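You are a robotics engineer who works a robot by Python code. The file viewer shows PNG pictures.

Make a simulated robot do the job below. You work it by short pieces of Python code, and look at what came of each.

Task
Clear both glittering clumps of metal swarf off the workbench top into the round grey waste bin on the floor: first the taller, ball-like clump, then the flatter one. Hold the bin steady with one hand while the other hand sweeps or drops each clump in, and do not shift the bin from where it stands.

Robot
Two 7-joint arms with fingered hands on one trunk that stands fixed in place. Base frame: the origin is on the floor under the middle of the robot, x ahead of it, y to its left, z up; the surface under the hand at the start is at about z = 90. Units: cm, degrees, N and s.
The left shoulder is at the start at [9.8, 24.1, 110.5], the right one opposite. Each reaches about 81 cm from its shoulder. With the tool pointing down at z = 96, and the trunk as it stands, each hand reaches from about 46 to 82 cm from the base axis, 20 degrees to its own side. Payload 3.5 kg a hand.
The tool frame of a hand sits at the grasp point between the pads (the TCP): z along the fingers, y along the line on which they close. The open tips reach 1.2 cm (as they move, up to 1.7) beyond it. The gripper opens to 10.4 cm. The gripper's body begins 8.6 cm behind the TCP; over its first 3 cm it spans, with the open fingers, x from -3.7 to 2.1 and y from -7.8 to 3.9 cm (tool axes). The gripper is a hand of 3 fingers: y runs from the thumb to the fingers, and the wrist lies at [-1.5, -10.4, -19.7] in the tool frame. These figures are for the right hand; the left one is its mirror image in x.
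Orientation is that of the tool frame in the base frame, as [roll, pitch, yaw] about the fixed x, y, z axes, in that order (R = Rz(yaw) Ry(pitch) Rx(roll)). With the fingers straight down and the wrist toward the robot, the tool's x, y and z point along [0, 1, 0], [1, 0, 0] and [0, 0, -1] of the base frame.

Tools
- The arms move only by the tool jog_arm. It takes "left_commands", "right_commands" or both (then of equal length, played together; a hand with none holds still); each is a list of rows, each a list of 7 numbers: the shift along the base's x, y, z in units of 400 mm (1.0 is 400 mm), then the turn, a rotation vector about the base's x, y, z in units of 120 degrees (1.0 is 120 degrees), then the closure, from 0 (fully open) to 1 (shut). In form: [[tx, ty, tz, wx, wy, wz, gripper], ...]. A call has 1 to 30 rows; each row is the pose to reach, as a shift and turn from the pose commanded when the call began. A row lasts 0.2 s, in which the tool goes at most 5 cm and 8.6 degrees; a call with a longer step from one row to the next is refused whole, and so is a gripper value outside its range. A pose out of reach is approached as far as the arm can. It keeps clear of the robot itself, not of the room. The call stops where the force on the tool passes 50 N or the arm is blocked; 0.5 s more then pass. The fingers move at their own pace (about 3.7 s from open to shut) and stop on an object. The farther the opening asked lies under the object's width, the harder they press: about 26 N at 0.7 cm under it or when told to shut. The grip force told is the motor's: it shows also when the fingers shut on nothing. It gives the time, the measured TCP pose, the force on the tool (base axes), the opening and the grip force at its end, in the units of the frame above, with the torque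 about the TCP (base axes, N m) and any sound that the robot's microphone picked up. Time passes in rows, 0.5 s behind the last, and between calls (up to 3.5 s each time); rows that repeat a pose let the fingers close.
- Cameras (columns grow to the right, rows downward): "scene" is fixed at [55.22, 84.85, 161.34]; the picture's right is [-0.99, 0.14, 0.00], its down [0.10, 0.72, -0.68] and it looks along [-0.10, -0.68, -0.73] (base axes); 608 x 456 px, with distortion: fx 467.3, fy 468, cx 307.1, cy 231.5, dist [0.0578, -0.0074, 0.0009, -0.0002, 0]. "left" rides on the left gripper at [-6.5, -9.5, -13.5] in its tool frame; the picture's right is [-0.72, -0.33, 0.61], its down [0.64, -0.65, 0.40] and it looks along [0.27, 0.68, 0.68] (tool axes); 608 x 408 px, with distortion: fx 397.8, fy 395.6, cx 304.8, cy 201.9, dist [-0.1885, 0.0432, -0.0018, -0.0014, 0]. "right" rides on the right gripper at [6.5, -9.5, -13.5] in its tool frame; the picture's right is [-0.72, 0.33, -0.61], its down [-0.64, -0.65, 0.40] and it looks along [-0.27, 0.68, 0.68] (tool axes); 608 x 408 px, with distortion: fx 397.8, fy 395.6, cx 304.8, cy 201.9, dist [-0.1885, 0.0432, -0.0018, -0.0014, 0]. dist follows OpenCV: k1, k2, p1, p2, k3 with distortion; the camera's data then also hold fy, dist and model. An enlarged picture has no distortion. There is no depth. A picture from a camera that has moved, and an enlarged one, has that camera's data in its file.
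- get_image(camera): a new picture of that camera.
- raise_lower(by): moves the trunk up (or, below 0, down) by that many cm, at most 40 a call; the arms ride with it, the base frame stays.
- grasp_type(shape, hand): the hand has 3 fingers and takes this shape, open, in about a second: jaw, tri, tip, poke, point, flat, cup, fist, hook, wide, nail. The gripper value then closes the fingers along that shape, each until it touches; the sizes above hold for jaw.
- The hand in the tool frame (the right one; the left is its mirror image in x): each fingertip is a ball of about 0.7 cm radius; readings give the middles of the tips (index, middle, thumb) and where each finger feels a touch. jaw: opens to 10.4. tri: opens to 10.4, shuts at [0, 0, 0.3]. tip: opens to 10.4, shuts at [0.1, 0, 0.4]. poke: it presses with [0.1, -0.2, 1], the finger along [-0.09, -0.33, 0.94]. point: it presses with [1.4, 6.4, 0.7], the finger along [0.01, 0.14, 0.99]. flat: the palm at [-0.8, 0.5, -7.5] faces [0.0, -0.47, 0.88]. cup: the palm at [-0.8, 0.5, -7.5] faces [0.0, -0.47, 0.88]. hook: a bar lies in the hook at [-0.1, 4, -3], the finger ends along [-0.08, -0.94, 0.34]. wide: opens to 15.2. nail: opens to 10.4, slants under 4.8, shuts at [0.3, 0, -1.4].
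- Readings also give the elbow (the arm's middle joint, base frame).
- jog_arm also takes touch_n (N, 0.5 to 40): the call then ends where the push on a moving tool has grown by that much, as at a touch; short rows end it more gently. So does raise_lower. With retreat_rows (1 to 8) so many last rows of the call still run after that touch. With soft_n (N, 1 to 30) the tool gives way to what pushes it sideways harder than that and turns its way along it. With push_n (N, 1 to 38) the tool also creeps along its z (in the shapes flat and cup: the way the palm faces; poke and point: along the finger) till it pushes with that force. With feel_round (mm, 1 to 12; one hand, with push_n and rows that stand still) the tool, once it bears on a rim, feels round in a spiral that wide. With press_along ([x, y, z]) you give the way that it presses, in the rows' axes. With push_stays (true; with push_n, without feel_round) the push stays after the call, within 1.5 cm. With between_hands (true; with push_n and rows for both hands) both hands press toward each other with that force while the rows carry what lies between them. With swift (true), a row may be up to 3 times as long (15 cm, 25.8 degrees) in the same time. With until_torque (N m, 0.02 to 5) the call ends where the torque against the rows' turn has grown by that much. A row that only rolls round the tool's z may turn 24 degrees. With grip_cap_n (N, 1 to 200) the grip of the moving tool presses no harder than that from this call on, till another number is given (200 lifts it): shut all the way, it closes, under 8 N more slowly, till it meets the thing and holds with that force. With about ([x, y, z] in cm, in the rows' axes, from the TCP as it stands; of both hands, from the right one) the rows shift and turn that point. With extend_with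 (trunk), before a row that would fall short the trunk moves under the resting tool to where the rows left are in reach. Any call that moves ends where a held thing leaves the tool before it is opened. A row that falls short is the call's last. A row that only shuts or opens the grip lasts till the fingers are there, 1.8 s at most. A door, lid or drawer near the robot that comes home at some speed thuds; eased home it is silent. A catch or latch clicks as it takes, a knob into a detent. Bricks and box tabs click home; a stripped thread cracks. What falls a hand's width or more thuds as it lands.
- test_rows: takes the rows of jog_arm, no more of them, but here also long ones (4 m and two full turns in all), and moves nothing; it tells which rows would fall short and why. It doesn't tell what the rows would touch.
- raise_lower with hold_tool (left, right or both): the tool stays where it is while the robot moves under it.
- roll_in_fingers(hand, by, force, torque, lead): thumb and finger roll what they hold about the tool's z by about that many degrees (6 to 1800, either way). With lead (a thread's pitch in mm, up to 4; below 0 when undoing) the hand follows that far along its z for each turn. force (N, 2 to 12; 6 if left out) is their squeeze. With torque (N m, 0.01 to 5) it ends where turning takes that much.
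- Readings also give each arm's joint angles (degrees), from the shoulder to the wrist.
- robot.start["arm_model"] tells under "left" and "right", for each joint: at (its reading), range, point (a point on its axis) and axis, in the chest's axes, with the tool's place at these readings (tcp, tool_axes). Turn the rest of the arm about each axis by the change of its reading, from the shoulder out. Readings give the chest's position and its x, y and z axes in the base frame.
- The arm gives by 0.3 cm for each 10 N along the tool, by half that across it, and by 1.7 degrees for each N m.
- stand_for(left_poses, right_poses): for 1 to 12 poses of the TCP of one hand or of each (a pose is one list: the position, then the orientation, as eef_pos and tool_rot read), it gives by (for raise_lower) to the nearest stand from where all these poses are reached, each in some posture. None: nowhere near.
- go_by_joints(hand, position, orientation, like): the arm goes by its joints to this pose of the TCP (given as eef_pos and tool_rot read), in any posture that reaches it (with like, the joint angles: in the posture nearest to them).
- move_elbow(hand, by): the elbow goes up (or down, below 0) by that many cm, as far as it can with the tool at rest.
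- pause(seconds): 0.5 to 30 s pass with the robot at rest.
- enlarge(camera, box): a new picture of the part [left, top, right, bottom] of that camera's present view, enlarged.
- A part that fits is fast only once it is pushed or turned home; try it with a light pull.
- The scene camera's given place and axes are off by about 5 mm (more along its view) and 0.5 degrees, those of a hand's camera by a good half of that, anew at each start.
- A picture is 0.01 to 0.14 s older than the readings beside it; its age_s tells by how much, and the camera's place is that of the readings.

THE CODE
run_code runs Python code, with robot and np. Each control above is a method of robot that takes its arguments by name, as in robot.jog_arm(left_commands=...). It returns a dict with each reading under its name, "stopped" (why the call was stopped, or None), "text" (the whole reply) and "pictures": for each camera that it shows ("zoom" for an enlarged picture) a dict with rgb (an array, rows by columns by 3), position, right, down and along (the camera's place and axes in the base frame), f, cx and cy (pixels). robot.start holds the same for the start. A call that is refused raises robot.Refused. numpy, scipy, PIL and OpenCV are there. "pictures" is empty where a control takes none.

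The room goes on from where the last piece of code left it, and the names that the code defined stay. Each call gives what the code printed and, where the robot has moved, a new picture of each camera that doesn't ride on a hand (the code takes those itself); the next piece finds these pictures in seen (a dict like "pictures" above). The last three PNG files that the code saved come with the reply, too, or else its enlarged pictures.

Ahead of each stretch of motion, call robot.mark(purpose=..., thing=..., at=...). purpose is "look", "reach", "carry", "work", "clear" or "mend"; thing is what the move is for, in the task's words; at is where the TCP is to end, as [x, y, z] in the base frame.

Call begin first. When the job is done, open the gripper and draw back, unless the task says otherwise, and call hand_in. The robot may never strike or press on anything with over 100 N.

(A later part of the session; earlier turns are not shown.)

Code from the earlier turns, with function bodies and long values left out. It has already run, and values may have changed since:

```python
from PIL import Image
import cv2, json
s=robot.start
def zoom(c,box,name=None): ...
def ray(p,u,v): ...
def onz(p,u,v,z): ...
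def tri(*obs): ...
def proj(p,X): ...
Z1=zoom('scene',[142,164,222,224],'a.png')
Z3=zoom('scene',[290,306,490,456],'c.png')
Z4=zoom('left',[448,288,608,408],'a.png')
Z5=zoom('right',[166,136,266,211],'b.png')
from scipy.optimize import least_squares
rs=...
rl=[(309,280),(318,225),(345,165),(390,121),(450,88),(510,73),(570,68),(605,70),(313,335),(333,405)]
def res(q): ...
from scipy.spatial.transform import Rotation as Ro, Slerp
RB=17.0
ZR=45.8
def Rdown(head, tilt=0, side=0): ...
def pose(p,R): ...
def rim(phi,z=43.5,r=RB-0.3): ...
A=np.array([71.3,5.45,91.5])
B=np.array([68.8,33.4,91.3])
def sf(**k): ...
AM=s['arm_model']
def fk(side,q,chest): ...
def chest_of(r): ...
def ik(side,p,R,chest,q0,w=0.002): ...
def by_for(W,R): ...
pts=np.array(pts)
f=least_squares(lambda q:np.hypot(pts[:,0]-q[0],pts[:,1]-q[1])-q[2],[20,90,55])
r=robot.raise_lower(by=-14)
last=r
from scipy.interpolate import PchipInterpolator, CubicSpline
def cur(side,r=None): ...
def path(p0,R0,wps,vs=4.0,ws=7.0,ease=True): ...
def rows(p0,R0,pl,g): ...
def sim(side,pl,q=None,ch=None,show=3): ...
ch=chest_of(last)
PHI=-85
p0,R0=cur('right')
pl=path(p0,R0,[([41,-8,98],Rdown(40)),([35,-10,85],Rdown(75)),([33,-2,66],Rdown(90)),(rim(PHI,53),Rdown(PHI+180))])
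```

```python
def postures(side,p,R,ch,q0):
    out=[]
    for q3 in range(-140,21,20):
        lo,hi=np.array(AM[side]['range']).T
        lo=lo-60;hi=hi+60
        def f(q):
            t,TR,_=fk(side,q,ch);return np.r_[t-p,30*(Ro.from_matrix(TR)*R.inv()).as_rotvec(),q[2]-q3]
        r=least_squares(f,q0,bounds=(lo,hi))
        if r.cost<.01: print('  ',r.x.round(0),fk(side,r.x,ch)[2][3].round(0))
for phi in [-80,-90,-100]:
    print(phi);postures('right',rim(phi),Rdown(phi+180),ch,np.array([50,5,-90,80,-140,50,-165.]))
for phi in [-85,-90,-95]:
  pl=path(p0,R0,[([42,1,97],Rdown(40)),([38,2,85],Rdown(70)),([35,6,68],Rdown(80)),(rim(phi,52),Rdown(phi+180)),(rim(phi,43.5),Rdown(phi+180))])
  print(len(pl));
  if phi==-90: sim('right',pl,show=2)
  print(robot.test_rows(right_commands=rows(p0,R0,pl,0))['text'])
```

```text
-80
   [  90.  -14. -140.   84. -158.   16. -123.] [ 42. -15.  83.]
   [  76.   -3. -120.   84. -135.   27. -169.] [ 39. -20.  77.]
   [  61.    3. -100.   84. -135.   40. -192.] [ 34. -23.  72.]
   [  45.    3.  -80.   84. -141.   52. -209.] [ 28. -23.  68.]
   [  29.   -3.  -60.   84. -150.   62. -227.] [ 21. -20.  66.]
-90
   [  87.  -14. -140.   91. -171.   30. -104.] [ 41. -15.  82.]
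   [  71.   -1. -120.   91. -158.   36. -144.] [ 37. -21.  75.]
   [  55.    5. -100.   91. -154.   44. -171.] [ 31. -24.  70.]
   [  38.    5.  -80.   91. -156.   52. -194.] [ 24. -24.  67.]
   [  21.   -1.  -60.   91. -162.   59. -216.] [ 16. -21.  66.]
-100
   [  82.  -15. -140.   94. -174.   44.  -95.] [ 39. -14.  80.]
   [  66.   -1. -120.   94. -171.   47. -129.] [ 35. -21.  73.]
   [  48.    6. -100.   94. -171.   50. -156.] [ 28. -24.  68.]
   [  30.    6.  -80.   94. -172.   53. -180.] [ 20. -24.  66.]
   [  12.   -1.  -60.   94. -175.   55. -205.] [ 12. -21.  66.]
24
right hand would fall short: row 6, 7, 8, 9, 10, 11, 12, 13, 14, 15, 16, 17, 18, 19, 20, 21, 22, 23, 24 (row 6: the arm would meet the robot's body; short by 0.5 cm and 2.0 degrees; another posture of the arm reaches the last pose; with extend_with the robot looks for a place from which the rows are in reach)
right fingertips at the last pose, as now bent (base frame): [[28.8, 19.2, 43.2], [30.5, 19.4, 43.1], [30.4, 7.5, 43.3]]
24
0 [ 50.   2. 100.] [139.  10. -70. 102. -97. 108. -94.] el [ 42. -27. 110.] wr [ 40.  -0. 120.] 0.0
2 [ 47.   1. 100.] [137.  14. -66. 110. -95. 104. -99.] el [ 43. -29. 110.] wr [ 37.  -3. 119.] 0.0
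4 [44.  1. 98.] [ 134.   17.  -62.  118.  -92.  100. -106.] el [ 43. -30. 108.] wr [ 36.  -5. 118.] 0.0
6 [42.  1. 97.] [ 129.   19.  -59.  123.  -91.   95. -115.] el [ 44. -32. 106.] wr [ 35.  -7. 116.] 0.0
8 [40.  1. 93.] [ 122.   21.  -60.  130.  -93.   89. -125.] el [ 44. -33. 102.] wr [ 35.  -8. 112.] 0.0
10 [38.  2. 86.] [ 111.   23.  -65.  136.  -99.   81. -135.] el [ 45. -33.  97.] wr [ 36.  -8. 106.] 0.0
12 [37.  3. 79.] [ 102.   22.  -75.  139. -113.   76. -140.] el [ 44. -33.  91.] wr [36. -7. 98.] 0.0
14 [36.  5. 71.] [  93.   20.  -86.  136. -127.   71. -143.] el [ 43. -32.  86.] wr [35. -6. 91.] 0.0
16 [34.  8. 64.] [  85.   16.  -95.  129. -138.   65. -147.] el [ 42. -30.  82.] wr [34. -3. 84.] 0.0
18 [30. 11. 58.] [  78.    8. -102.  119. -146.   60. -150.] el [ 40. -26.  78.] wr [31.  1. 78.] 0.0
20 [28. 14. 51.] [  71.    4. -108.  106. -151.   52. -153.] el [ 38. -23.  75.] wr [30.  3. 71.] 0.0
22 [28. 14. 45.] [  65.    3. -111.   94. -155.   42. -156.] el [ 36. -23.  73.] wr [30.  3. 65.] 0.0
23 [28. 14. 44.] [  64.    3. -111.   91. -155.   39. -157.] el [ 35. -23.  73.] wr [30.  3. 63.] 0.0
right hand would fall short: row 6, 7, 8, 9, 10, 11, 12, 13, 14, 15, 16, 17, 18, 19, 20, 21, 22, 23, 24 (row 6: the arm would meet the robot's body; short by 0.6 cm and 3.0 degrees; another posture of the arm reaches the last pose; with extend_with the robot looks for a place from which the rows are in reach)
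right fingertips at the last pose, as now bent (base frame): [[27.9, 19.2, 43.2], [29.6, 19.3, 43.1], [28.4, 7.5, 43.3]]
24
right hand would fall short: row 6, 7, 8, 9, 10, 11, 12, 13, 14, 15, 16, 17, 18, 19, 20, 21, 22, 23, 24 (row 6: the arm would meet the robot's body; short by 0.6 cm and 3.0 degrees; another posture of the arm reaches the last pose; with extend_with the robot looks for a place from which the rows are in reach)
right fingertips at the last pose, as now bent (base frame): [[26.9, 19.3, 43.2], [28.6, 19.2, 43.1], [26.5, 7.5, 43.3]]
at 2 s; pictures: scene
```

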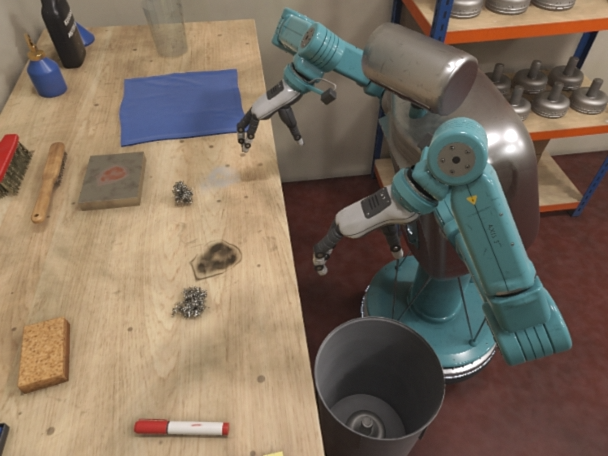

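```python
print('shelf foot',onz(seen['scene'],397,235,0),onz(seen['scene'],373,176,0))
for phi,t,sd in [(-90,10,0),(-90,-10,0),(-90,0,10),(-90,0,-10),(-100,0,10),(-100,0,-10)]:
    print(phi,t,sd);postures('right',rim(phi),Rdown(phi+180,t,sd),ch,np.array([50,5,-90,80,-140,50,-165.]))
def viaW(W,R,side='right'): return (np.array(W,float)-R.apply([-1.5 if side=='right' else 1.5,-10.4,-19.7]),R)
phi=-90
wps=[viaW([37.5,-14,119],Rdown(45)),viaW([38.5,-18,108],Rdown(68)),viaW([39,-17,95],Rdown(70)),viaW([34,-13,82],Rdown(75)),(rim(phi,52),Rdown(phi+180))]
pl=path(p0,R0,wps);print(len(pl));sim('right',pl,show=2)
print(robot.test_rows(right_commands=rows(p0,R0,pl+[(rim(phi),Rdown(phi+180))],0))['text'])
```

```text
shelf foot [ -7.85 -56.98   0.  ] [  -6.88 -100.29    0.  ]
-90 10 0
   [  83.   -7. -140.   91. -197.   28.  -88.] [ 41. -18.  80.]
   [  69.    5. -120.   91. -175.   26. -134.] [ 37. -24.  74.]
   [  53.   11. -100.   91. -157.   30. -172.] [ 31. -27.  70.]
   [  37.   11.  -80.   91. -150.   38. -200.] [ 24. -27.  67.]
   [  21.    5.  -60.   91. -150.   47. -223.] [ 16. -24.  66.]
-90 -10 0
   [  90.  -21. -140.   87. -146.   32. -120.] [ 40. -12.  83.]
   [  73.   -7. -120.   87. -145.   45. -149.] [ 38. -18.  76.]
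   [  56.   -1. -100.   87. -151.   56. -171.] [ 32. -21.  71.]
   [  38.   -1.  -80.   87. -160.   64. -191.] [ 24. -21.  67.]
   [  21.   -7.  -60.   87. -171.   69. -212.] [ 16. -18.  67.]
-90 0 10
   [  88.  -13. -140.   86. -162.   16. -107.] [ 41. -15.  82.]
   [  74.   -1. -120.   86. -136.   27. -156.] [ 38. -21.  76.]
   [  59.    5. -100.   86. -135.   40. -179.] [ 33. -24.  71.]
   [  42.    5.  -80.   86. -140.   51. -197.] [ 26. -24.  68.]
   [  27.   -1.  -60.   86. -149.   62. -214.] [ 19. -21.  66.]
-90 0 -10
   [  84.  -15. -140.   93. -176.   43. -108.] [ 40. -15.  80.]
   [  67.   -1. -120.   93. -172.   46. -141.] [ 36. -21.  74.]
   [  50.    6. -100.   93. -171.   49. -168.] [ 29. -24.  69.]
   [  32.    6.  -80.   93. -172.   51. -193.] [ 21. -24.  66.]
   [  14.   -1.  -60.   93. -174.   54. -218.] [ 13. -21.  66.]
-100 0 10
   [  85.  -13. -140.   91. -174.   30.  -90.] [ 40. -15.  81.]
   [  69.    0. -120.   91. -159.   35. -130.] [ 37. -22.  74.]
   [  52.    6. -100.   91. -155.   43. -159.] [ 30. -24.  70.]
   [  35.    6.  -80.   91. -156.   51. -182.] [ 23. -24.  67.]
   [  18.    0.  -60.   91. -161.   58. -204.] [ 15. -22.  66.]
   [   3.  -13.  -40.   91. -169.   64. -228.] [  8. -15.  68.]
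-100 0 -10
   [  78.  -17. -140.   95. -176.   56. -102.] [ 38. -14.  78.]
   [  61.   -2. -120.   95. -181.   57. -131.] [ 33. -20.  72.]
   [  42.    5. -100.   95. -185.   56. -156.] [ 25. -24.  67.]
   [  24.    5.  -80.   95. -188.   53. -180.] [ 17. -24.  66.]
   [   6.   -2.  -60.   95. -190.   50. -206.] [  8. -20.  67.]
25
0 [ 51.   1. 100.] [139.  11. -70. 102. -97. 108. -94.] el [ 42. -27. 110.] wr [ 40.  -1. 120.] 0.0
2 [ 48.  -1. 100.] [ 136.   18.  -66.  111.  -94.  104. -103.] el [ 42. -31. 109.] wr [ 39.  -5. 120.] 0.0
4 [ 46.  -3. 100.] [ 133.   25.  -60.  117.  -90.  100. -114.] el [ 42. -34. 107.] wr [ 38. -10. 119.] 0.0
6 [44. -5. 99.] [ 128.   30.  -54.  122.  -85.   97. -126.] el [ 42. -37. 105.] wr [ 37. -13. 119.] 0.0
8 [42. -7. 97.] [ 121.   35.  -50.  127.  -81.   92. -139.] el [ 41. -40. 102.] wr [ 38. -16. 116.] 0.0
10 [41. -8. 90.] [ 108.   41.  -51.  136.  -84.   85. -151.] el [ 40. -42.  96.] wr [ 38. -18. 109.] 0.0
12 [41. -7. 82.] [  96.   45.  -57.  142.  -97.   78. -155.] el [ 38. -44.  91.] wr [ 39. -18. 102.] 0.0
14 [41. -7. 74.] [  85.   46.  -66.  142. -112.   72. -159.] el [ 37. -44.  86.] wr [ 39. -17.  94.] 0.0
16 [38. -5. 67.] [  74.   43.  -74.  142. -129.   69. -160.] el [ 35. -43.  82.] wr [ 37. -15.  87.] 0.0
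18 [35. -2. 61.] [  65.   38.  -83.  138. -144.   66. -160.] el [ 33. -40.  77.] wr [ 34. -12.  81.] 0.0
20 [32.  3. 57.] [  60.   27.  -89.  128. -152.   64. -163.] el [ 33. -35.  74.] wr [32. -7. 76.] 0.0
22 [30. 10. 53.] [  58.   14.  -93.  115. -153.   61. -166.] el [ 33. -29.  72.] wr [30. -1. 73.] 0.0
24 [28. 14. 52.] [  58.    7.  -95.  107. -152.   59. -169.] el [ 33. -25.  71.] wr [30.  3. 72.] 0.0
every row is in reach
right fingertips at the last pose, as now bent (base frame): [[27.9, 19.2, 43.2], [29.6, 19.3, 43.1], [28.4, 7.5, 43.3]]
at 2 s; pictures: scene
```

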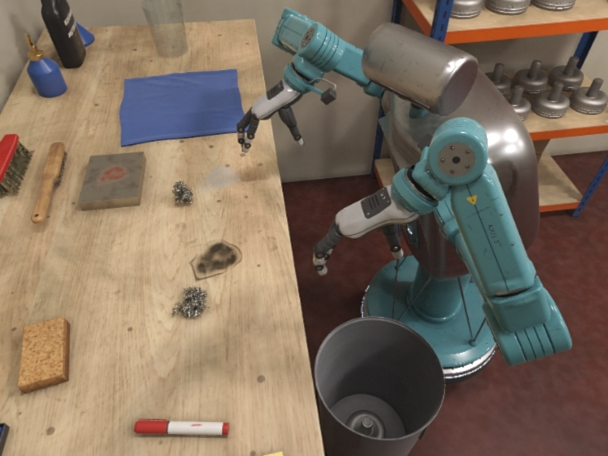

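```python
def maxx(side,pl):
    sg=1 if side=='right' else -1
    box=np.array([[sg*x,y,z] for x in(-2.8,2.4) for y in(-6.8,7.4) for z in(-8.6,1.5)]+[[sg*x,y,-11] for x in(-3.7,2.1) for y in(-7.8,3.9)])
    m=-1
    for p,R in pl:
        X=p+R.apply(box);X=X[X[:,2]<93]
        if len(X):m=max(m,X[:,0].max())
    return m
wps=[viaW([37.5,-14,119],Rdown(45,0,3)),viaW([38.5,-18,108],Rdown(68,0,7)),viaW([39,-17,95],Rdown(70,0,7)),viaW([34,-13,82],Rdown(75,0,4)),(rim(phi,52),Rdown(phi+180))]
plR=path(p0,R0,wps);print(len(plR),maxx('right',plR));sim('right',plR,show=4)
pL,RL=cur('left')
def line(p0,R0,p1,R1,n):
    u=(1-np.cos(np.pi*np.arange(1,n+1)/n))/2;v=(R1*R0.inv()).as_rotvec()
    return [(p0+(np.array(p1)-p0)*x,Ro.from_rotvec(v*x)*R0) for x in u]
plL=line(pL,RL,[71.2,5.5,100],Rdown(0),len(plR));qh=sim('left',plL,show=4)
rR=rows(p0,R0,plR,np.linspace(0.04,0.4,len(plR)));rL=rows(pL,RL,plL,np.linspace(0,0.25,len(plL)))
print(robot.test_rows(right_commands=rR,left_commands=rL)['text'])
print(robot.test_rows(right_commands=rows(p0,R0,plR+[(rim(phi),Rdown(phi+180))],0))['text'])
pc=path(A,Rdown(0),[(A+[-1,1,7],Rdown(0)),([52,27,101],Rdown(-25)),([38,37,94],Rdown(-55)),([36,36,76],Rdown(-60)),([33,32,52],Rdown(-60))])
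print(len(pc));sim('left',pc,q=qh,show=3)
```

```text
24 45.093487635862054
0 [ 51.   1. 100.] [139.  11. -70. 102. -97. 107. -94.] el [ 42. -27. 110.] wr [ 40.  -1. 120.] 0.0
4 [ 46.  -3. 100.] [ 132.   25.  -59.  117.  -90.   99. -114.] el [ 42. -34. 107.] wr [ 38. -10. 119.] 0.0
8 [41. -6. 96.] [ 118.   35.  -48.  129.  -79.   90. -137.] el [ 41. -40. 100.] wr [ 38. -17. 116.] 0.0
12 [39. -6. 81.] [  92.   44.  -57.  142.  -95.   77. -153.] el [ 38. -43.  89.] wr [ 39. -18. 100.] 0.0
16 [36. -4. 66.] [  70.   42.  -75.  142. -130.   68. -159.] el [ 34. -42.  80.] wr [ 36. -15.  85.] 0.0
20 [30.  6. 55.] [  58.   21.  -90.  123. -152.   63. -165.] el [ 33. -32.  72.] wr [31. -4. 75.] 0.0
23 [28. 14. 52.] [  57.    7.  -94.  107. -152.   60. -170.] el [ 33. -25.  71.] wr [30.  3. 72.] 0.0
0 [ 41.  40. 106.] [ 169.   79.  -82.  109.  104. -115.   33.] el [ 20.  53. 103.] wr [ 31.  42. 126.] 0.0
4 [ 44.  37. 106.] [ 166.   75.  -84.  111.  103. -109.   39.] el [ 22.  52. 105.] wr [ 34.  38. 126.] 0.0
8 [ 50.  30. 104.] [ 160.   63.  -88.  110.   99. -100.   48.] el [ 27.  50. 108.] wr [ 40.  31. 124.] 0.0
12 [ 58.  21. 103.] [153.  45. -91. 100.  93. -91.  55.] el [ 34.  43. 111.] wr [ 48.  22. 123.] 0.0
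16 [ 65.  12. 101.] [147.  27. -93.  82.  89. -85.  55.] el [ 39.  35. 112.] wr [ 55.  14. 121.] 0.0
20 [ 70.   7. 100.] [144.  13. -94.  64.  87. -82.  51.] el [ 42.  28. 111.] wr [ 60.   8. 120.] 0.0
23 [ 71.   6. 100.] [143.   9. -95.  58.  87. -82.  49.] el [ 42.  26. 111.] wr [ 61.   7. 120.] 0.0
every row is in reach
left fingertips at the last pose, as now bent (base frame): [[76.9, 4.9, 99.7], [77.0, 6.6, 99.6], [65.2, 5.5, 99.8]]
right fingertips at the last pose, as now bent (base frame): [[27.9, 19.2, 51.7], [29.6, 19.3, 51.6], [28.4, 7.5, 51.8]]
every row is in reach
right fingertips at the last pose, as now bent (base frame): [[27.9, 19.2, 43.2], [29.6, 19.3, 43.1], [28.4, 7.5, 43.3]]
26
0 [71.  6. 93.] [138.  13. -98.  70.  82. -76.  58.] el [ 43.  28. 108.] wr [ 61.   7. 113.] 0.0
3 [ 67.  11. 100.] [145.  24. -93.  79.  88. -82.  53.] el [ 40.  34. 111.] wr [ 56.  13. 120.] 0.0
6 [ 59.  20. 101.] [148.  47. -89. 101.  94. -84.  42.] el [ 34.  44. 109.] wr [ 49.  24. 120.] 0.0
9 [ 51.  28. 101.] [150.  69. -83. 112. 107. -88.  22.] el [ 26.  51. 105.] wr [ 42.  34. 121.] 0.0
12 [42. 35. 98.] [150.  90. -81. 118. 122. -94.  -7.] el [18. 54. 98.] wr [ 35.  44. 117.] 0.0
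15 [37. 37. 88.] [147. 108. -90. 129. 123. -89. -28.] el [10. 54. 92.] wr [ 33.  46. 107.] 0.0
18 [36. 36. 76.] [ 140.  119. -109.  136.  109.  -74.  -42.] el [ 5. 52. 90.] wr [32. 46. 95.] 0.0
21 [35. 34. 64.] [ 136.  121. -134.  134.   93.  -55.  -51.] el [ 4. 51. 89.] wr [31. 44. 84.] 0.0
24 [33. 32. 53.] [ 113.   95. -147.  124.   88.  -13.  -49.] el [15. 54. 94.] wr [29. 42. 73.] 0.0
25 [33. 32. 52.] [ 109.   91. -147.  123.   84.   -7.  -45.] el [17. 54. 94.] wr [29. 42. 72.] 0.0
at 2 s; pictures: scene
```

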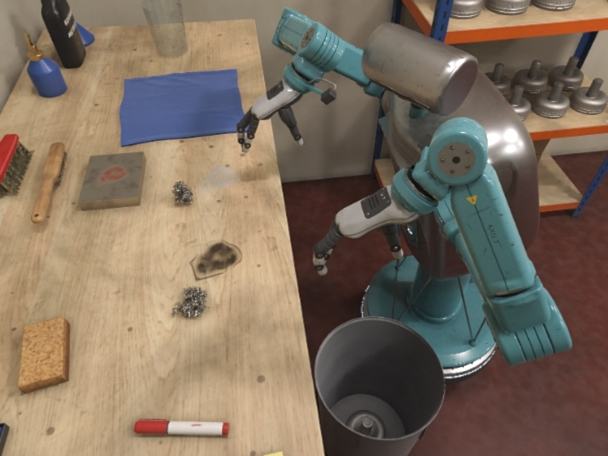

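```python
def brief(r):
    global last;last=r
    print('\n'.join(l for l in r['text'].split('\n') if not any(k in l for k in['_shape','travel'])));print('stopped:',r['stopped'])
def snap(c,name=None,pts=None):
    p=robot.get_image(camera=c)['pictures'][c]
    im=cv2.resize(np.array(p['rgb']).astype('uint8'),None,fx=2,fy=2,interpolation=cv2.INTER_CUBIC)
    if pts is not None:
        for u,v in proj(p,pts):
            if abs(u)<2000 and abs(v)<2000: cv2.circle(im,(int(2*u+.5),int(2*v+.5)),2,(255,0,0),-1)
    Image.fromarray(im).save(name or c+'.png');return p
robot.mark(purpose="reach",thing="round grey waste bin",at=[float(x) for x in rim(phi,52)])
r=robot.jog_arm(right_commands=rR,left_commands=rL);brief(r)
pr=snap('right',pts=np.array([rim(a,ZR,RB) for a in range(-130,150,5)]));pl_=snap('left',pts=np.array([[71.21,5.44,92.26]]))
```

```text
time_s: 7.7
left_eef_pos: [71.04, 5.47, 100.04]
left_tool_rot: [-179.9, -0.1, 90.0]
left_ft_force: [-0.1, 0.2, 0.4]
left_torque: [0.0, 0.02, 0.02]
left_width: 7.68
left_finger_force: 0.1
left_fingertips: [[-0.58, 4.6, 0.33], [1.18, 4.6, 0.36], [-0.01, -4.7, 0.27]]
left_joint angles: [139.6, 9.2, -87.7, 57.9, 81.2, -85.3, 48.9]
left_elbow: [42.94, 26.06, 109.79]
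right_eef_pos: [28.51, 13.4, 52.05]
right_tool_rot: [-179.9, 0.2, 179.7]
right_ft_force: [0.4, -0.4, 0.3]
right_torque: [-0.01, 0.01, -0.02]
right_width: 6.22
right_finger_force: 0.3
right_fingertips: [[0.59, 3.83, 0.45], [-1.13, 3.81, 0.37], [0.02, -3.77, 0.16]]
right_joint angles: [68.3, 5.3, -104.2, 107.6, -151.5, 54.6, -156.8]
right_elbow: [36.95, -24.05, 74.39]
left joints allow a turn about the tool's z of: [60.0, -40.0]
right joints allow a turn about the tool's z of: [10.0, -30.0]
chest position: [13.93, -0.05, 96.85]
chest axes: [[0.9215, 0.0, -0.3883], [0.0, 1.0, 0.0], [0.3883, 0.0, 0.9215]]
stopped: None
at 8 s; pictures: scene, right.png, left.png
```

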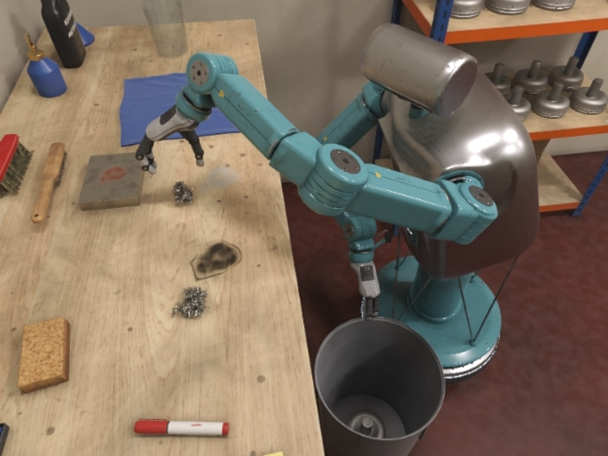

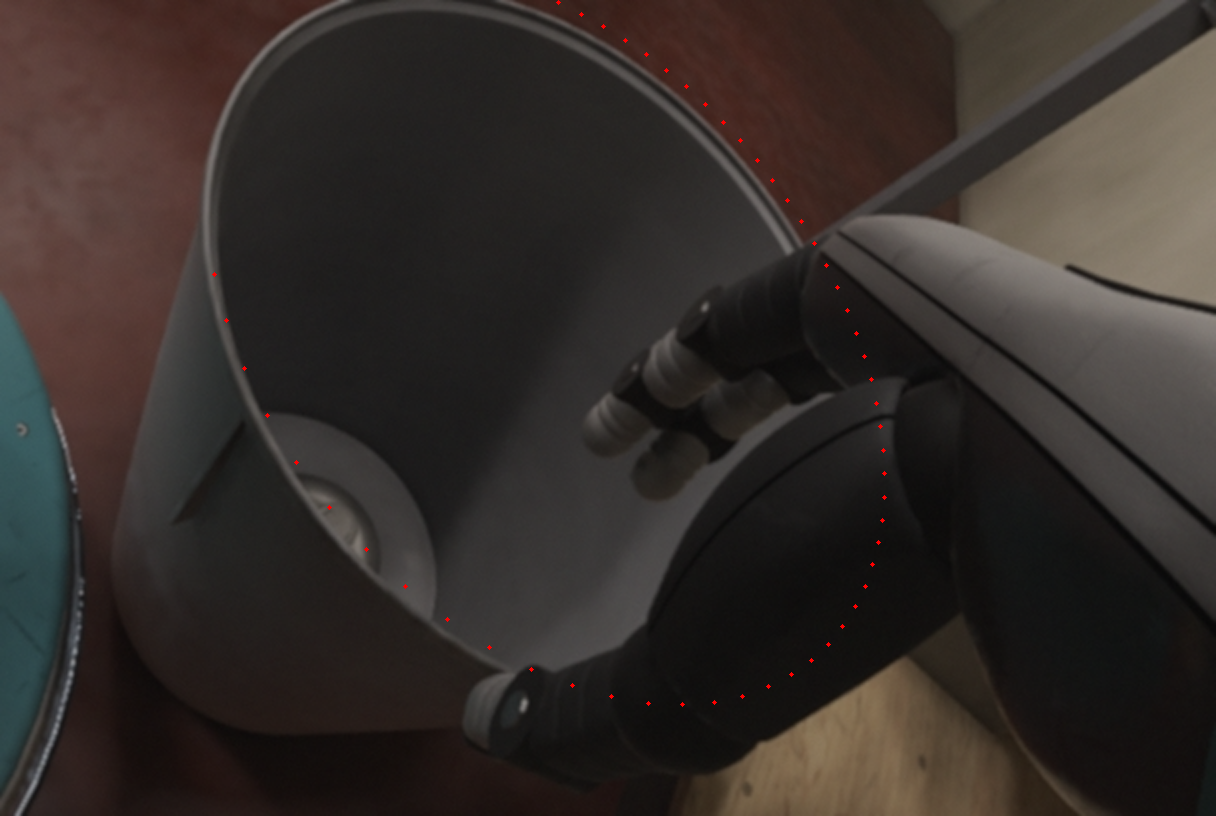

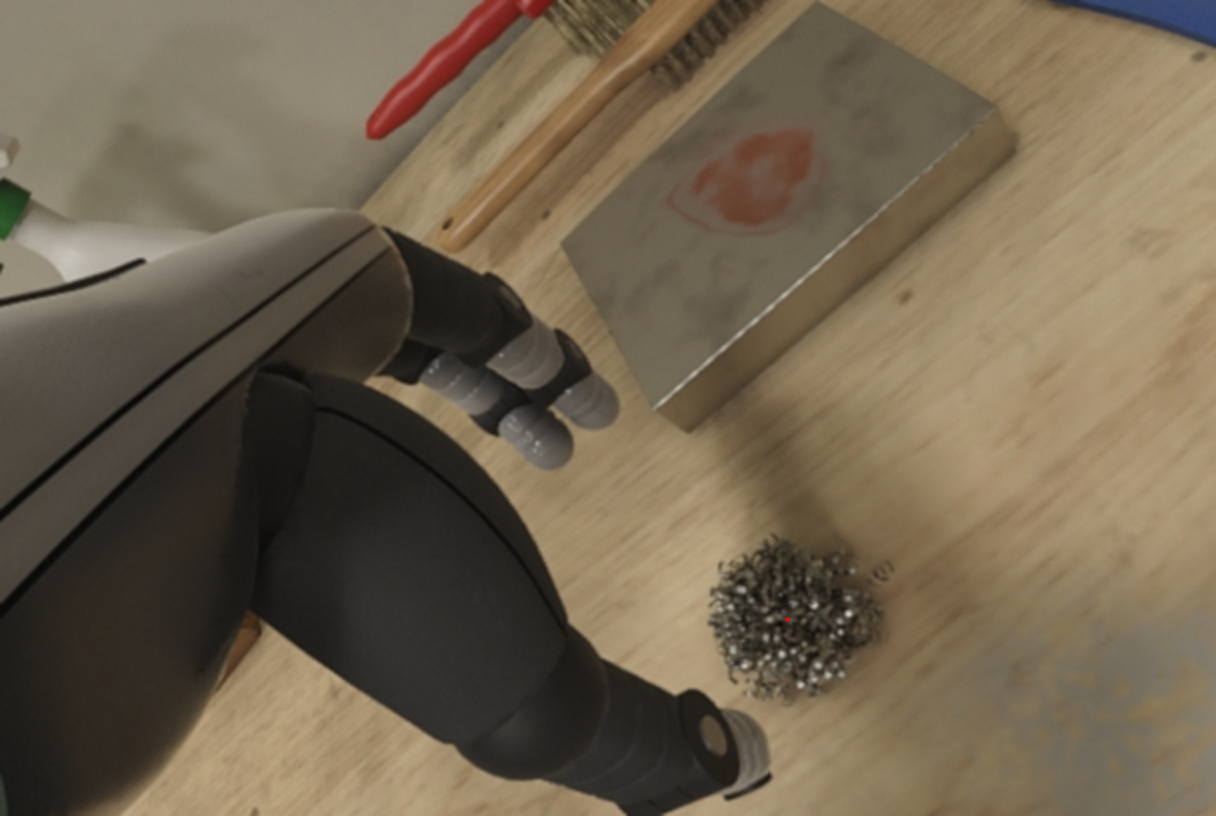

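```python
rr=np.array([(330,2),(265,48),(225,105),(205,170),(201,230),(209,290),(226,355),(250,420),(285,480),(330,535),(380,585),(435,630),(495,668),(560,14),(620,50),(680,100),(740,160),(800,240)])/2-.25
def res2(q,ws=1,wl=1):
    o=[]
    for p,L,w in[(Z3,rs,ws),(Z4,rl,wl),(pr,rr,1.5)]:
        a=np.array([onz(p,u,v,q[3]) for u,v in L]);o+=list(w*(np.hypot(a[:,0]-q[0],a[:,1]-q[1])-q[2]))
    return np.array(o)
for ws,wl in[(1,1),(1,0),(0,1)]:
    f=least_squares(res2,[28,30,17,45],args=(ws,wl));print(f.x,f.fun[-18:])
f=least_squares(res2,[28,30,17,45]);q=f.x
circ=lambda q,a:np.array([[q[0]+q[2]*np.cos(t),q[1]+q[2]*np.sin(t),q[3]] for t in np.radians(a)])
def zshow(c,box,name,pts=None,g=.6):
    p=zoom(c,box);im=(255*(np.array(p['rgb'])/255)**g).astype('uint8');im=cv2.resize(im,None,fx=2,fy=2,interpolation=cv2.INTER_CUBIC)
    if pts is not None:
        for u,v in proj(p,pts):
            if abs(u)<2000 and abs(v)<2000: cv2.circle(im,(int(2*u+.5),int(2*v+.5)),2,(255,0,0),-1)
    Image.fromarray(im).save(name);return p
Z8=zshow('right',[40,160,360,380],'a.png',circ(q,np.arange(-180,0,3)))
Z9=zshow('right',[60,0,420,240],'b.png',circ(q,np.arange(0,270,3)))
```

```text
[28.52 29.99 16.99 45.18] [-0.38 -0.42 -0.28 -0.18 -0.11 -0.12 -0.07  0.11  0.13  0.02 -0.04 -0.03
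  0.01  0.44  0.16 -0.45 -0.33  0.04]
[28.39 29.99 16.92 45.19] [-0.47 -0.5  -0.34 -0.22 -0.14 -0.13 -0.06  0.14  0.18  0.09  0.05  0.08
  0.14  0.41  0.16 -0.4  -0.23  0.2 ]
[28.69 30.   17.03 45.14] [-0.15 -0.21 -0.09 -0.02  0.02 -0.02  0.01  0.16  0.15  0.01 -0.07 -0.1
 -0.09  0.63  0.3  -0.36 -0.32 -0.03]
at 8 s; pictures: a.png, b.png
```

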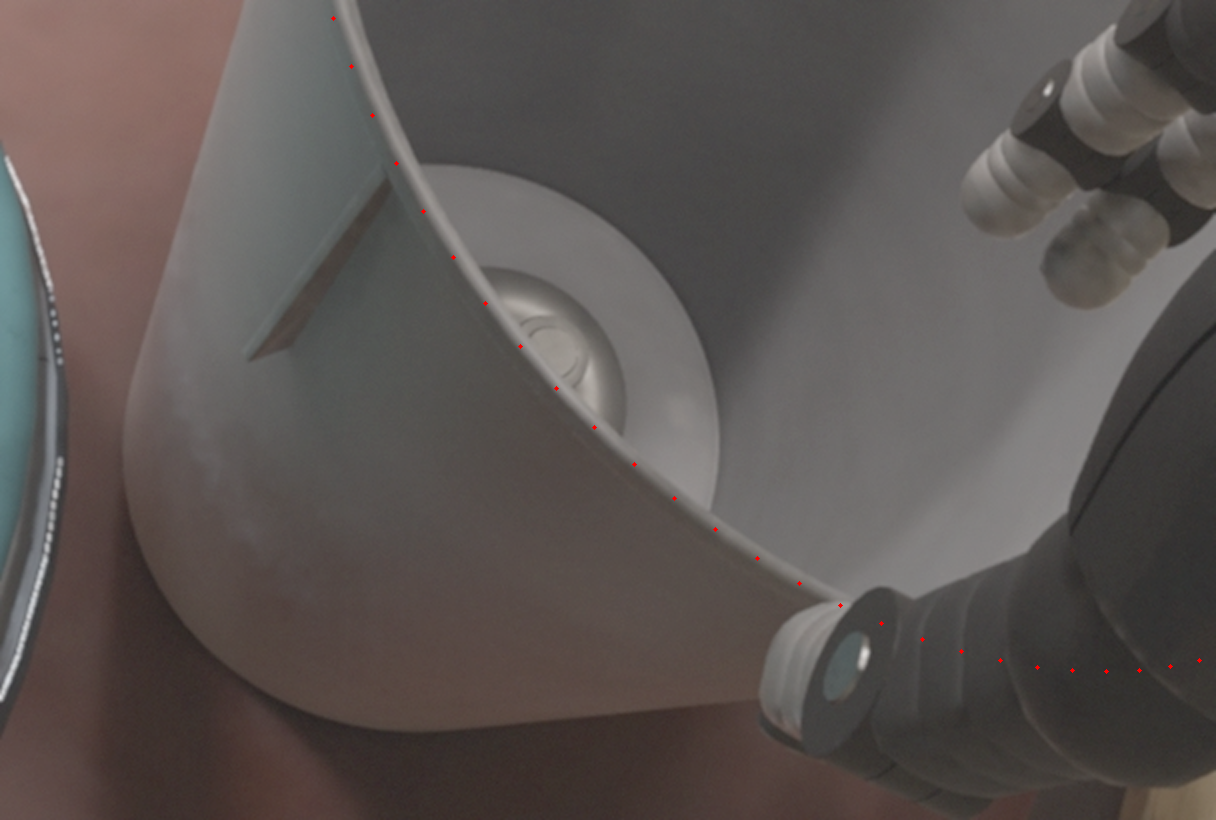

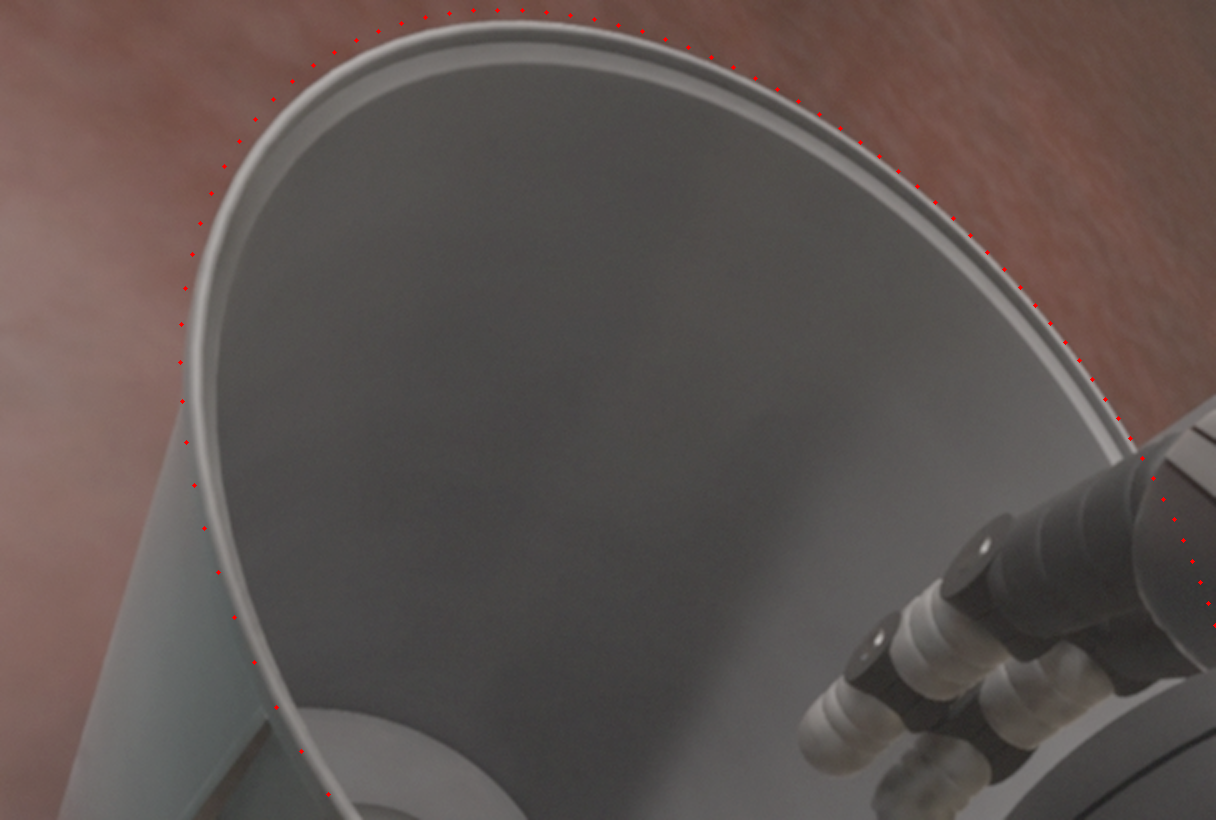

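```python
C=np.array([28.5,29.95]);ZR=45.1;RB=16.9
p0,R0=cur('right')
tgt=np.array([28.5,13.5,43.2])
pl=line(p0,R0,tgt,Rdown(90),6)
rR=rows(p0,R0,pl,np.linspace(.44,.68,6))
t=robot.test_rows(right_commands=rR)['text'];print(t)
if t.startswith('every'):
    robot.mark(purpose="reach",thing="round grey waste bin",at=tgt.tolist())
    r=robot.jog_arm(right_commands=rR,grip_cap_n=12);brief(r)
    pr2=snap('right',pts=circ([*C,RB,ZR],np.arange(-180,0,4)))
    Z10=zshow('right',[180,170,420,350],'a.png',circ([*C,RB,ZR],np.arange(-180,0,3)))
```

```text
every row is in reach
right fingertips at the last pose, as now bent (base frame): [[27.8, 17.3, 42.7], [29.5, 17.3, 42.7], [28.5, 9.7, 42.8]]
time_s: 9.4
left_eef_pos: [71.03, 5.47, 100.04]
left_tool_rot: [-179.9, -0.1, 90.0]
left_ft_force: [-0.1, -0.1, -0.4]
left_torque: [0.01, -0.01, -0.01]
left_width: 7.68
left_finger_force: 0.0
left_fingertips: [[-0.58, 4.6, 0.33], [1.18, 4.6, 0.36], [-0.01, -4.7, 0.27]]
left_joint angles: [139.6, 9.2, -87.7, 58.0, 81.2, -85.3, 49.0]
left_elbow: [42.94, 26.06, 109.79]
right_eef_pos: [28.4, 13.39, 43.3]
right_tool_rot: [-180.0, 0.0, -179.7]
right_ft_force: [0.7, 0.2, 1.2]
right_torque: [-0.03, -0.01, 0.02]
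right_width: 3.18
right_finger_force: 0.0
right_fingertips: [[0.56, 2.33, 0.36], [-1.04, 2.28, 0.44], [-0.06, -2.39, 0.27]]
right_joint angles: [62.1, 3.2, -109.2, 89.9, -155.0, 40.0, -160.4]
right_elbow: [34.32, -23.12, 71.89]
right joints allow a turn about the tool's z of: [0.0, -20.0]
chest position: [13.93, -0.05, 96.85]
chest axes: [[0.9215, 0.0, -0.3883], [0.0, 1.0, 0.0], [0.3883, 0.0, 0.9215]]
stopped: None
at 9 s; pictures: scene, right.png, a.png
```

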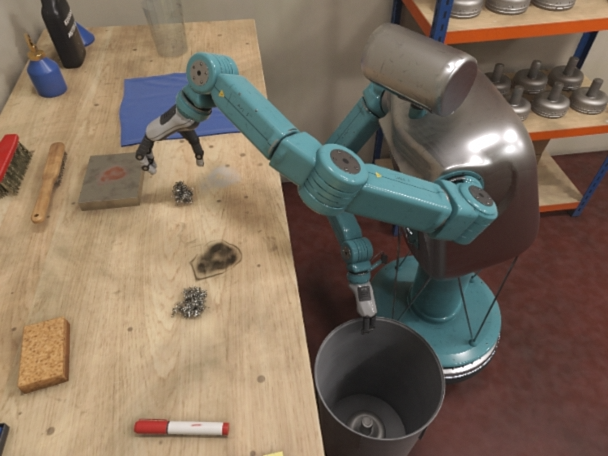

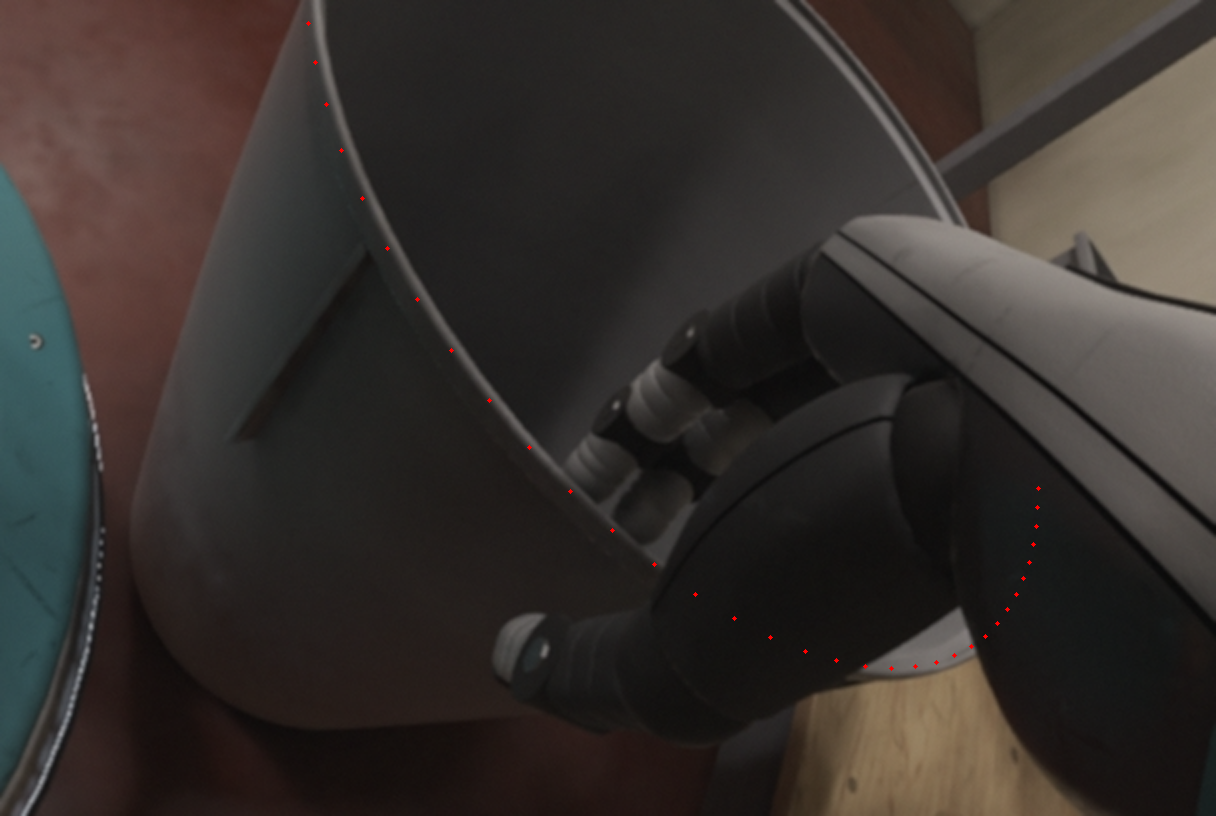

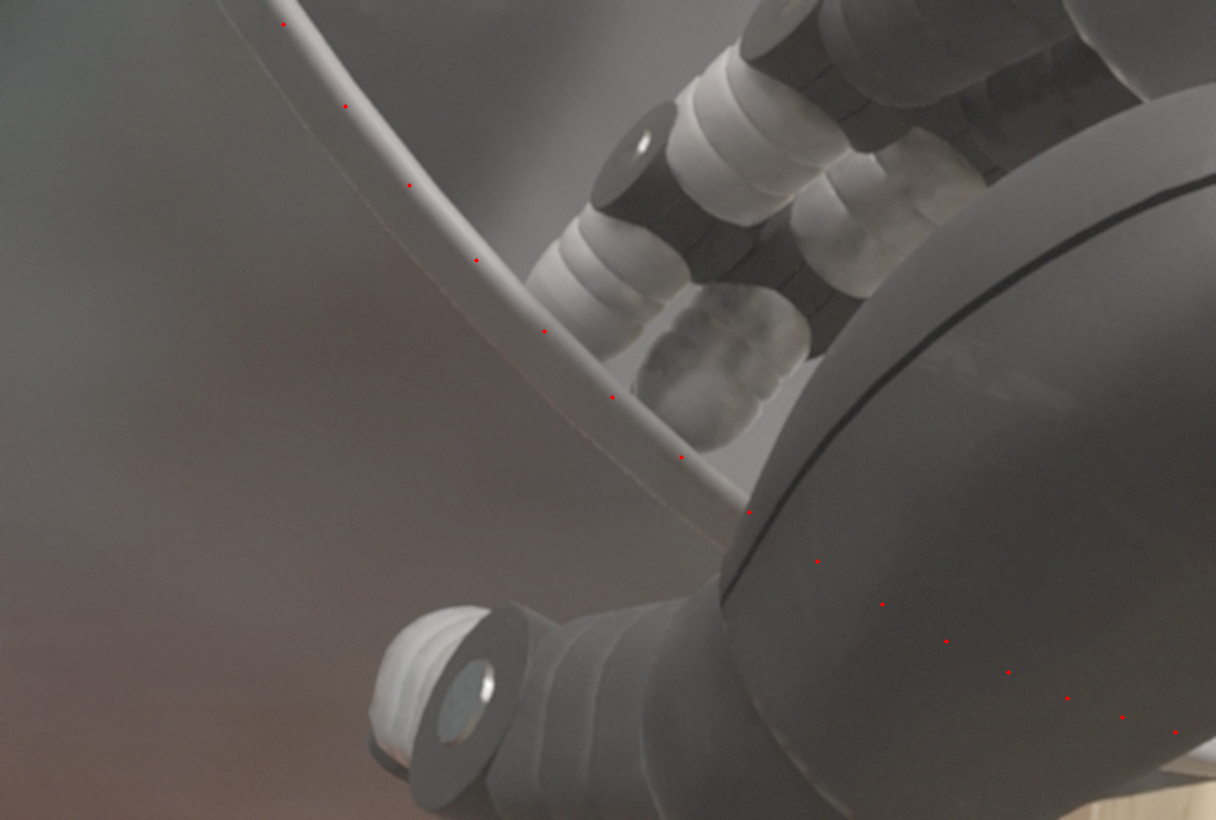

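```python
print('spot',tri((pl_,905/2,297/2),(Z1,71,99)))
print('A',tri((pl_,795/2,618/2),(Z1,308,222),(Z5,312,205)))
p0,R0=cur('right');pL,RL=cur('left')
gA=np.array([71.2,5.15,92.3])
n=8
rL=rows(pL,RL,line(pL,RL,gA,Rdown(0),n),.25)
rR=[[0,0.1/40,0,0,0,0,1.0]]*n
robot.mark(purpose="work",thing="round grey waste bin (hold it steady)",at=[28.5,13.5,43.2])
r=robot.jog_arm(right_commands=rR,left_commands=rL,grip_cap_n=12);brief(r)
pr3=snap('right',pts=circ([*C,RB,ZR],np.arange(-180,0,4)));pl2=snap('left',pts=np.array([[71.21,5.44,92.26]]))
```

```text
spot (array([79.12, -3.65, 90.27]), [0.04, 0.04])
A (array([71.22,  5.33, 92.14]), [0.12, 0.09, 0.13])
time_s: 11.5
left_eef_pos: [71.22, 5.28, 92.29]
left_tool_rot: [-179.9, -0.1, 90.0]
left_ft_force: [1.1, -0.3, 0.1]
left_torque: [-0.03, -0.04, 0.0]
left_width: 7.68
left_finger_force: 0.1
left_fingertips: [[-0.58, 4.6, 0.33], [1.18, 4.6, 0.36], [-0.01, -4.7, 0.27]]
left_joint angles: [132.5, 13.5, -91.0, 69.8, 76.0, -79.8, 57.8]
left_elbow: [44.07, 28.59, 106.15]
right_eef_pos: [28.45, 13.55, 43.11]
right_tool_rot: [-180.0, -0.4, -179.6]
right_ft_force: [-0.5, 1.6, 0.2]
right_torque: [0.05, -0.04, -0.02]
right_width: 0.29
right_finger_force: 12.4
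right_fingertips: [[0.71, 0.86, 0.29], [-1.11, 1.05, 0.46], [0.01, -0.36, 0.2]]
right_touch: [[0.54, 0.41, 0.38], [-1.15, 0.65, 0.42], [0.04, 0.07, 0.01]]
right_joint angles: [62.1, 2.9, -109.4, 88.9, -154.0, 38.9, -160.8]
right_elbow: [34.07, -22.85, 72.36]
left joints allow a turn about the tool's z of: [80.0, -60.0]
right joints allow a turn about the tool's z of: [0.0, -20.0]
chest position: [13.83, 0.09, 97.07]
chest axes: [[0.9227, 0.0, -0.3856], [0.0, 1.0, -0.0001], [0.3856, 0.0001, 0.9227]]
stopped: None
at 12 s; pictures: scene, right.png, left.png
```

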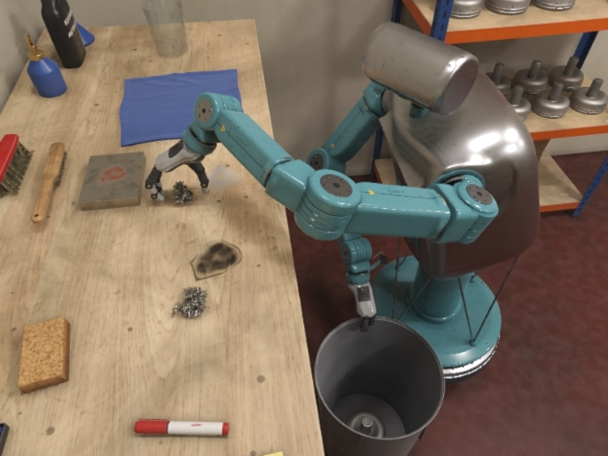

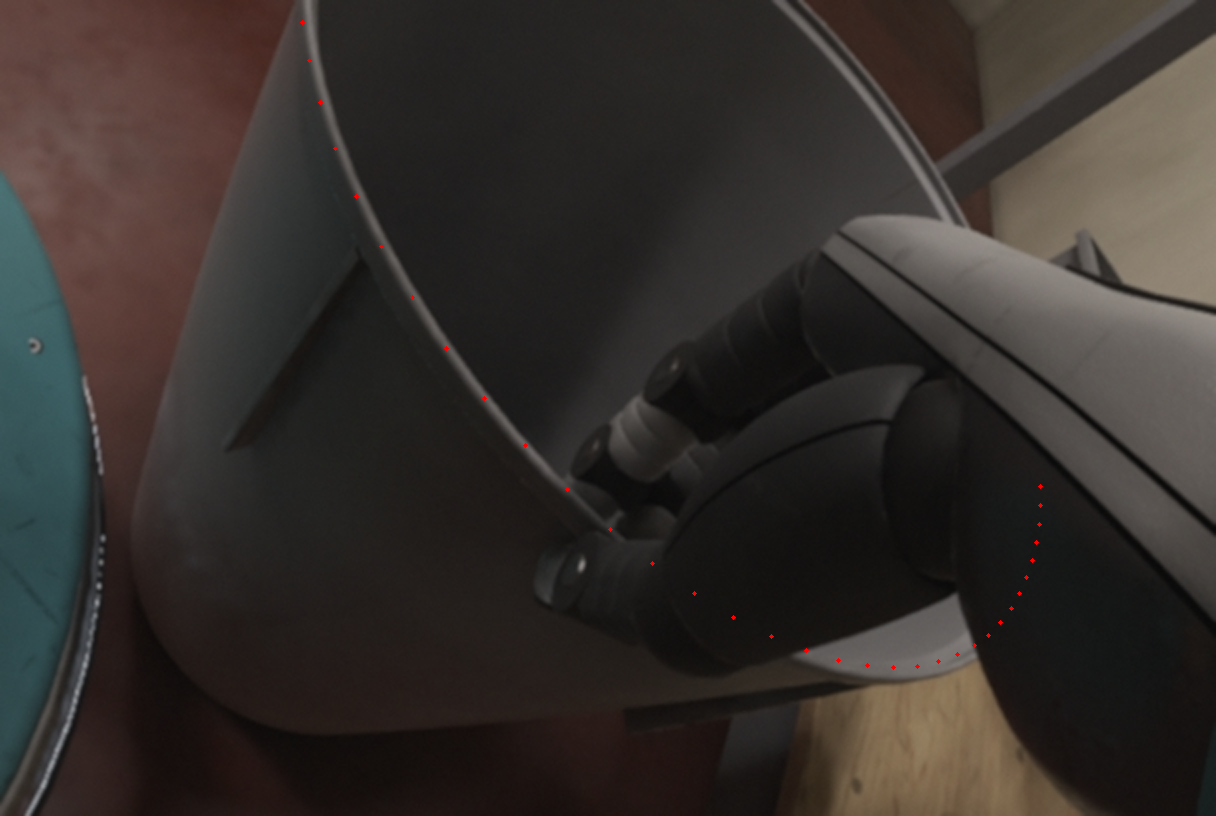

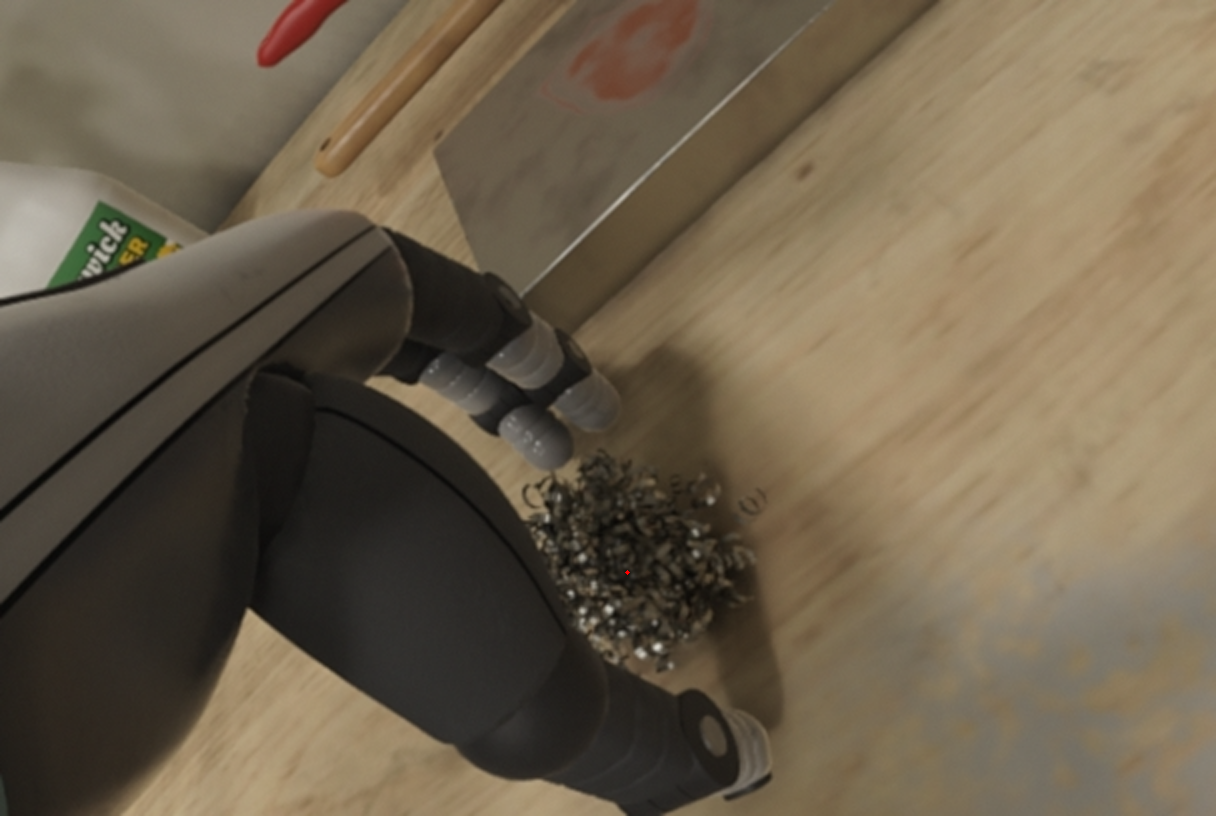

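```python
robot.mark(purpose="reach",thing="taller, ball-like clump of swarf",at=[71.3,5.2,92.2])
r=robot.jog_arm(left_commands=[[0,0,0,0,0,0,1.0]],grip_cap_n=8);brief(r)
pl2=snap('left')
Zb=zoom('scene',[290,306,490,456])
Image.fromarray(np.hstack([Z3['rgb'],Zb['rgb']]).astype('uint8')).save('a.png')
```

```text
time_s: 13.5
left_eef_pos: [71.19, 5.16, 92.26]
left_tool_rot: [-179.9, -0.1, 90.0]
left_ft_force: [-0.4, -0.8, 1.6]
left_mean force: [-0.15, -0.1, 0.08]
left_torque: [-0.01, -0.05, 0.0]
left_width: 4.43
left_finger_force: 7.7
left_fingertips: [[-0.61, 2.79, 0.42], [1.15, 2.9, 0.37], [0.05, -2.99, 0.27]]
left_touch: [[-0.35, 2.47, 0.51], [1.02, 2.39, 0.62], [0.06, -2.44, 0.48]]
left_joint angles: [132.5, 13.5, -91.0, 69.8, 76.1, -79.8, 57.7]
left_elbow: [44.07, 28.59, 106.15]
right_eef_pos: [28.45, 13.54, 43.11]
right_tool_rot: [-180.0, -0.4, -179.6]
right_ft_force: [-0.3, 2.7, -0.4]
right_mean force: [-0.52, 2.06, 0.06]
right_torque: [0.02, 0.02, 0.04]
right_width: 0.23
right_finger_force: 12.4
right_fingertips: [[0.48, 0.79, 0.36], [-1.11, 1.05, 0.46], [0.01, -0.36, 0.2]]
right_touch: [[0.56, 0.37, 0.42], [-1.24, 0.47, 0.36], [0.0, 0.11, 0.09]]
right_joint angles: [62.1, 3.0, -109.4, 88.9, -154.0, 38.9, -160.8]
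right_elbow: [34.07, -22.85, 72.36]
left joints allow a turn about the tool's z of: [80.0, -60.0]
chest position: [13.82, 0.09, 97.07]
chest axes: [[0.9227, 0.0, -0.3855], [0.0, 1.0, -0.0001], [0.3855, 0.0001, 0.9227]]
stopped: None
at 14 s; pictures: scene, left.png, a.png
```

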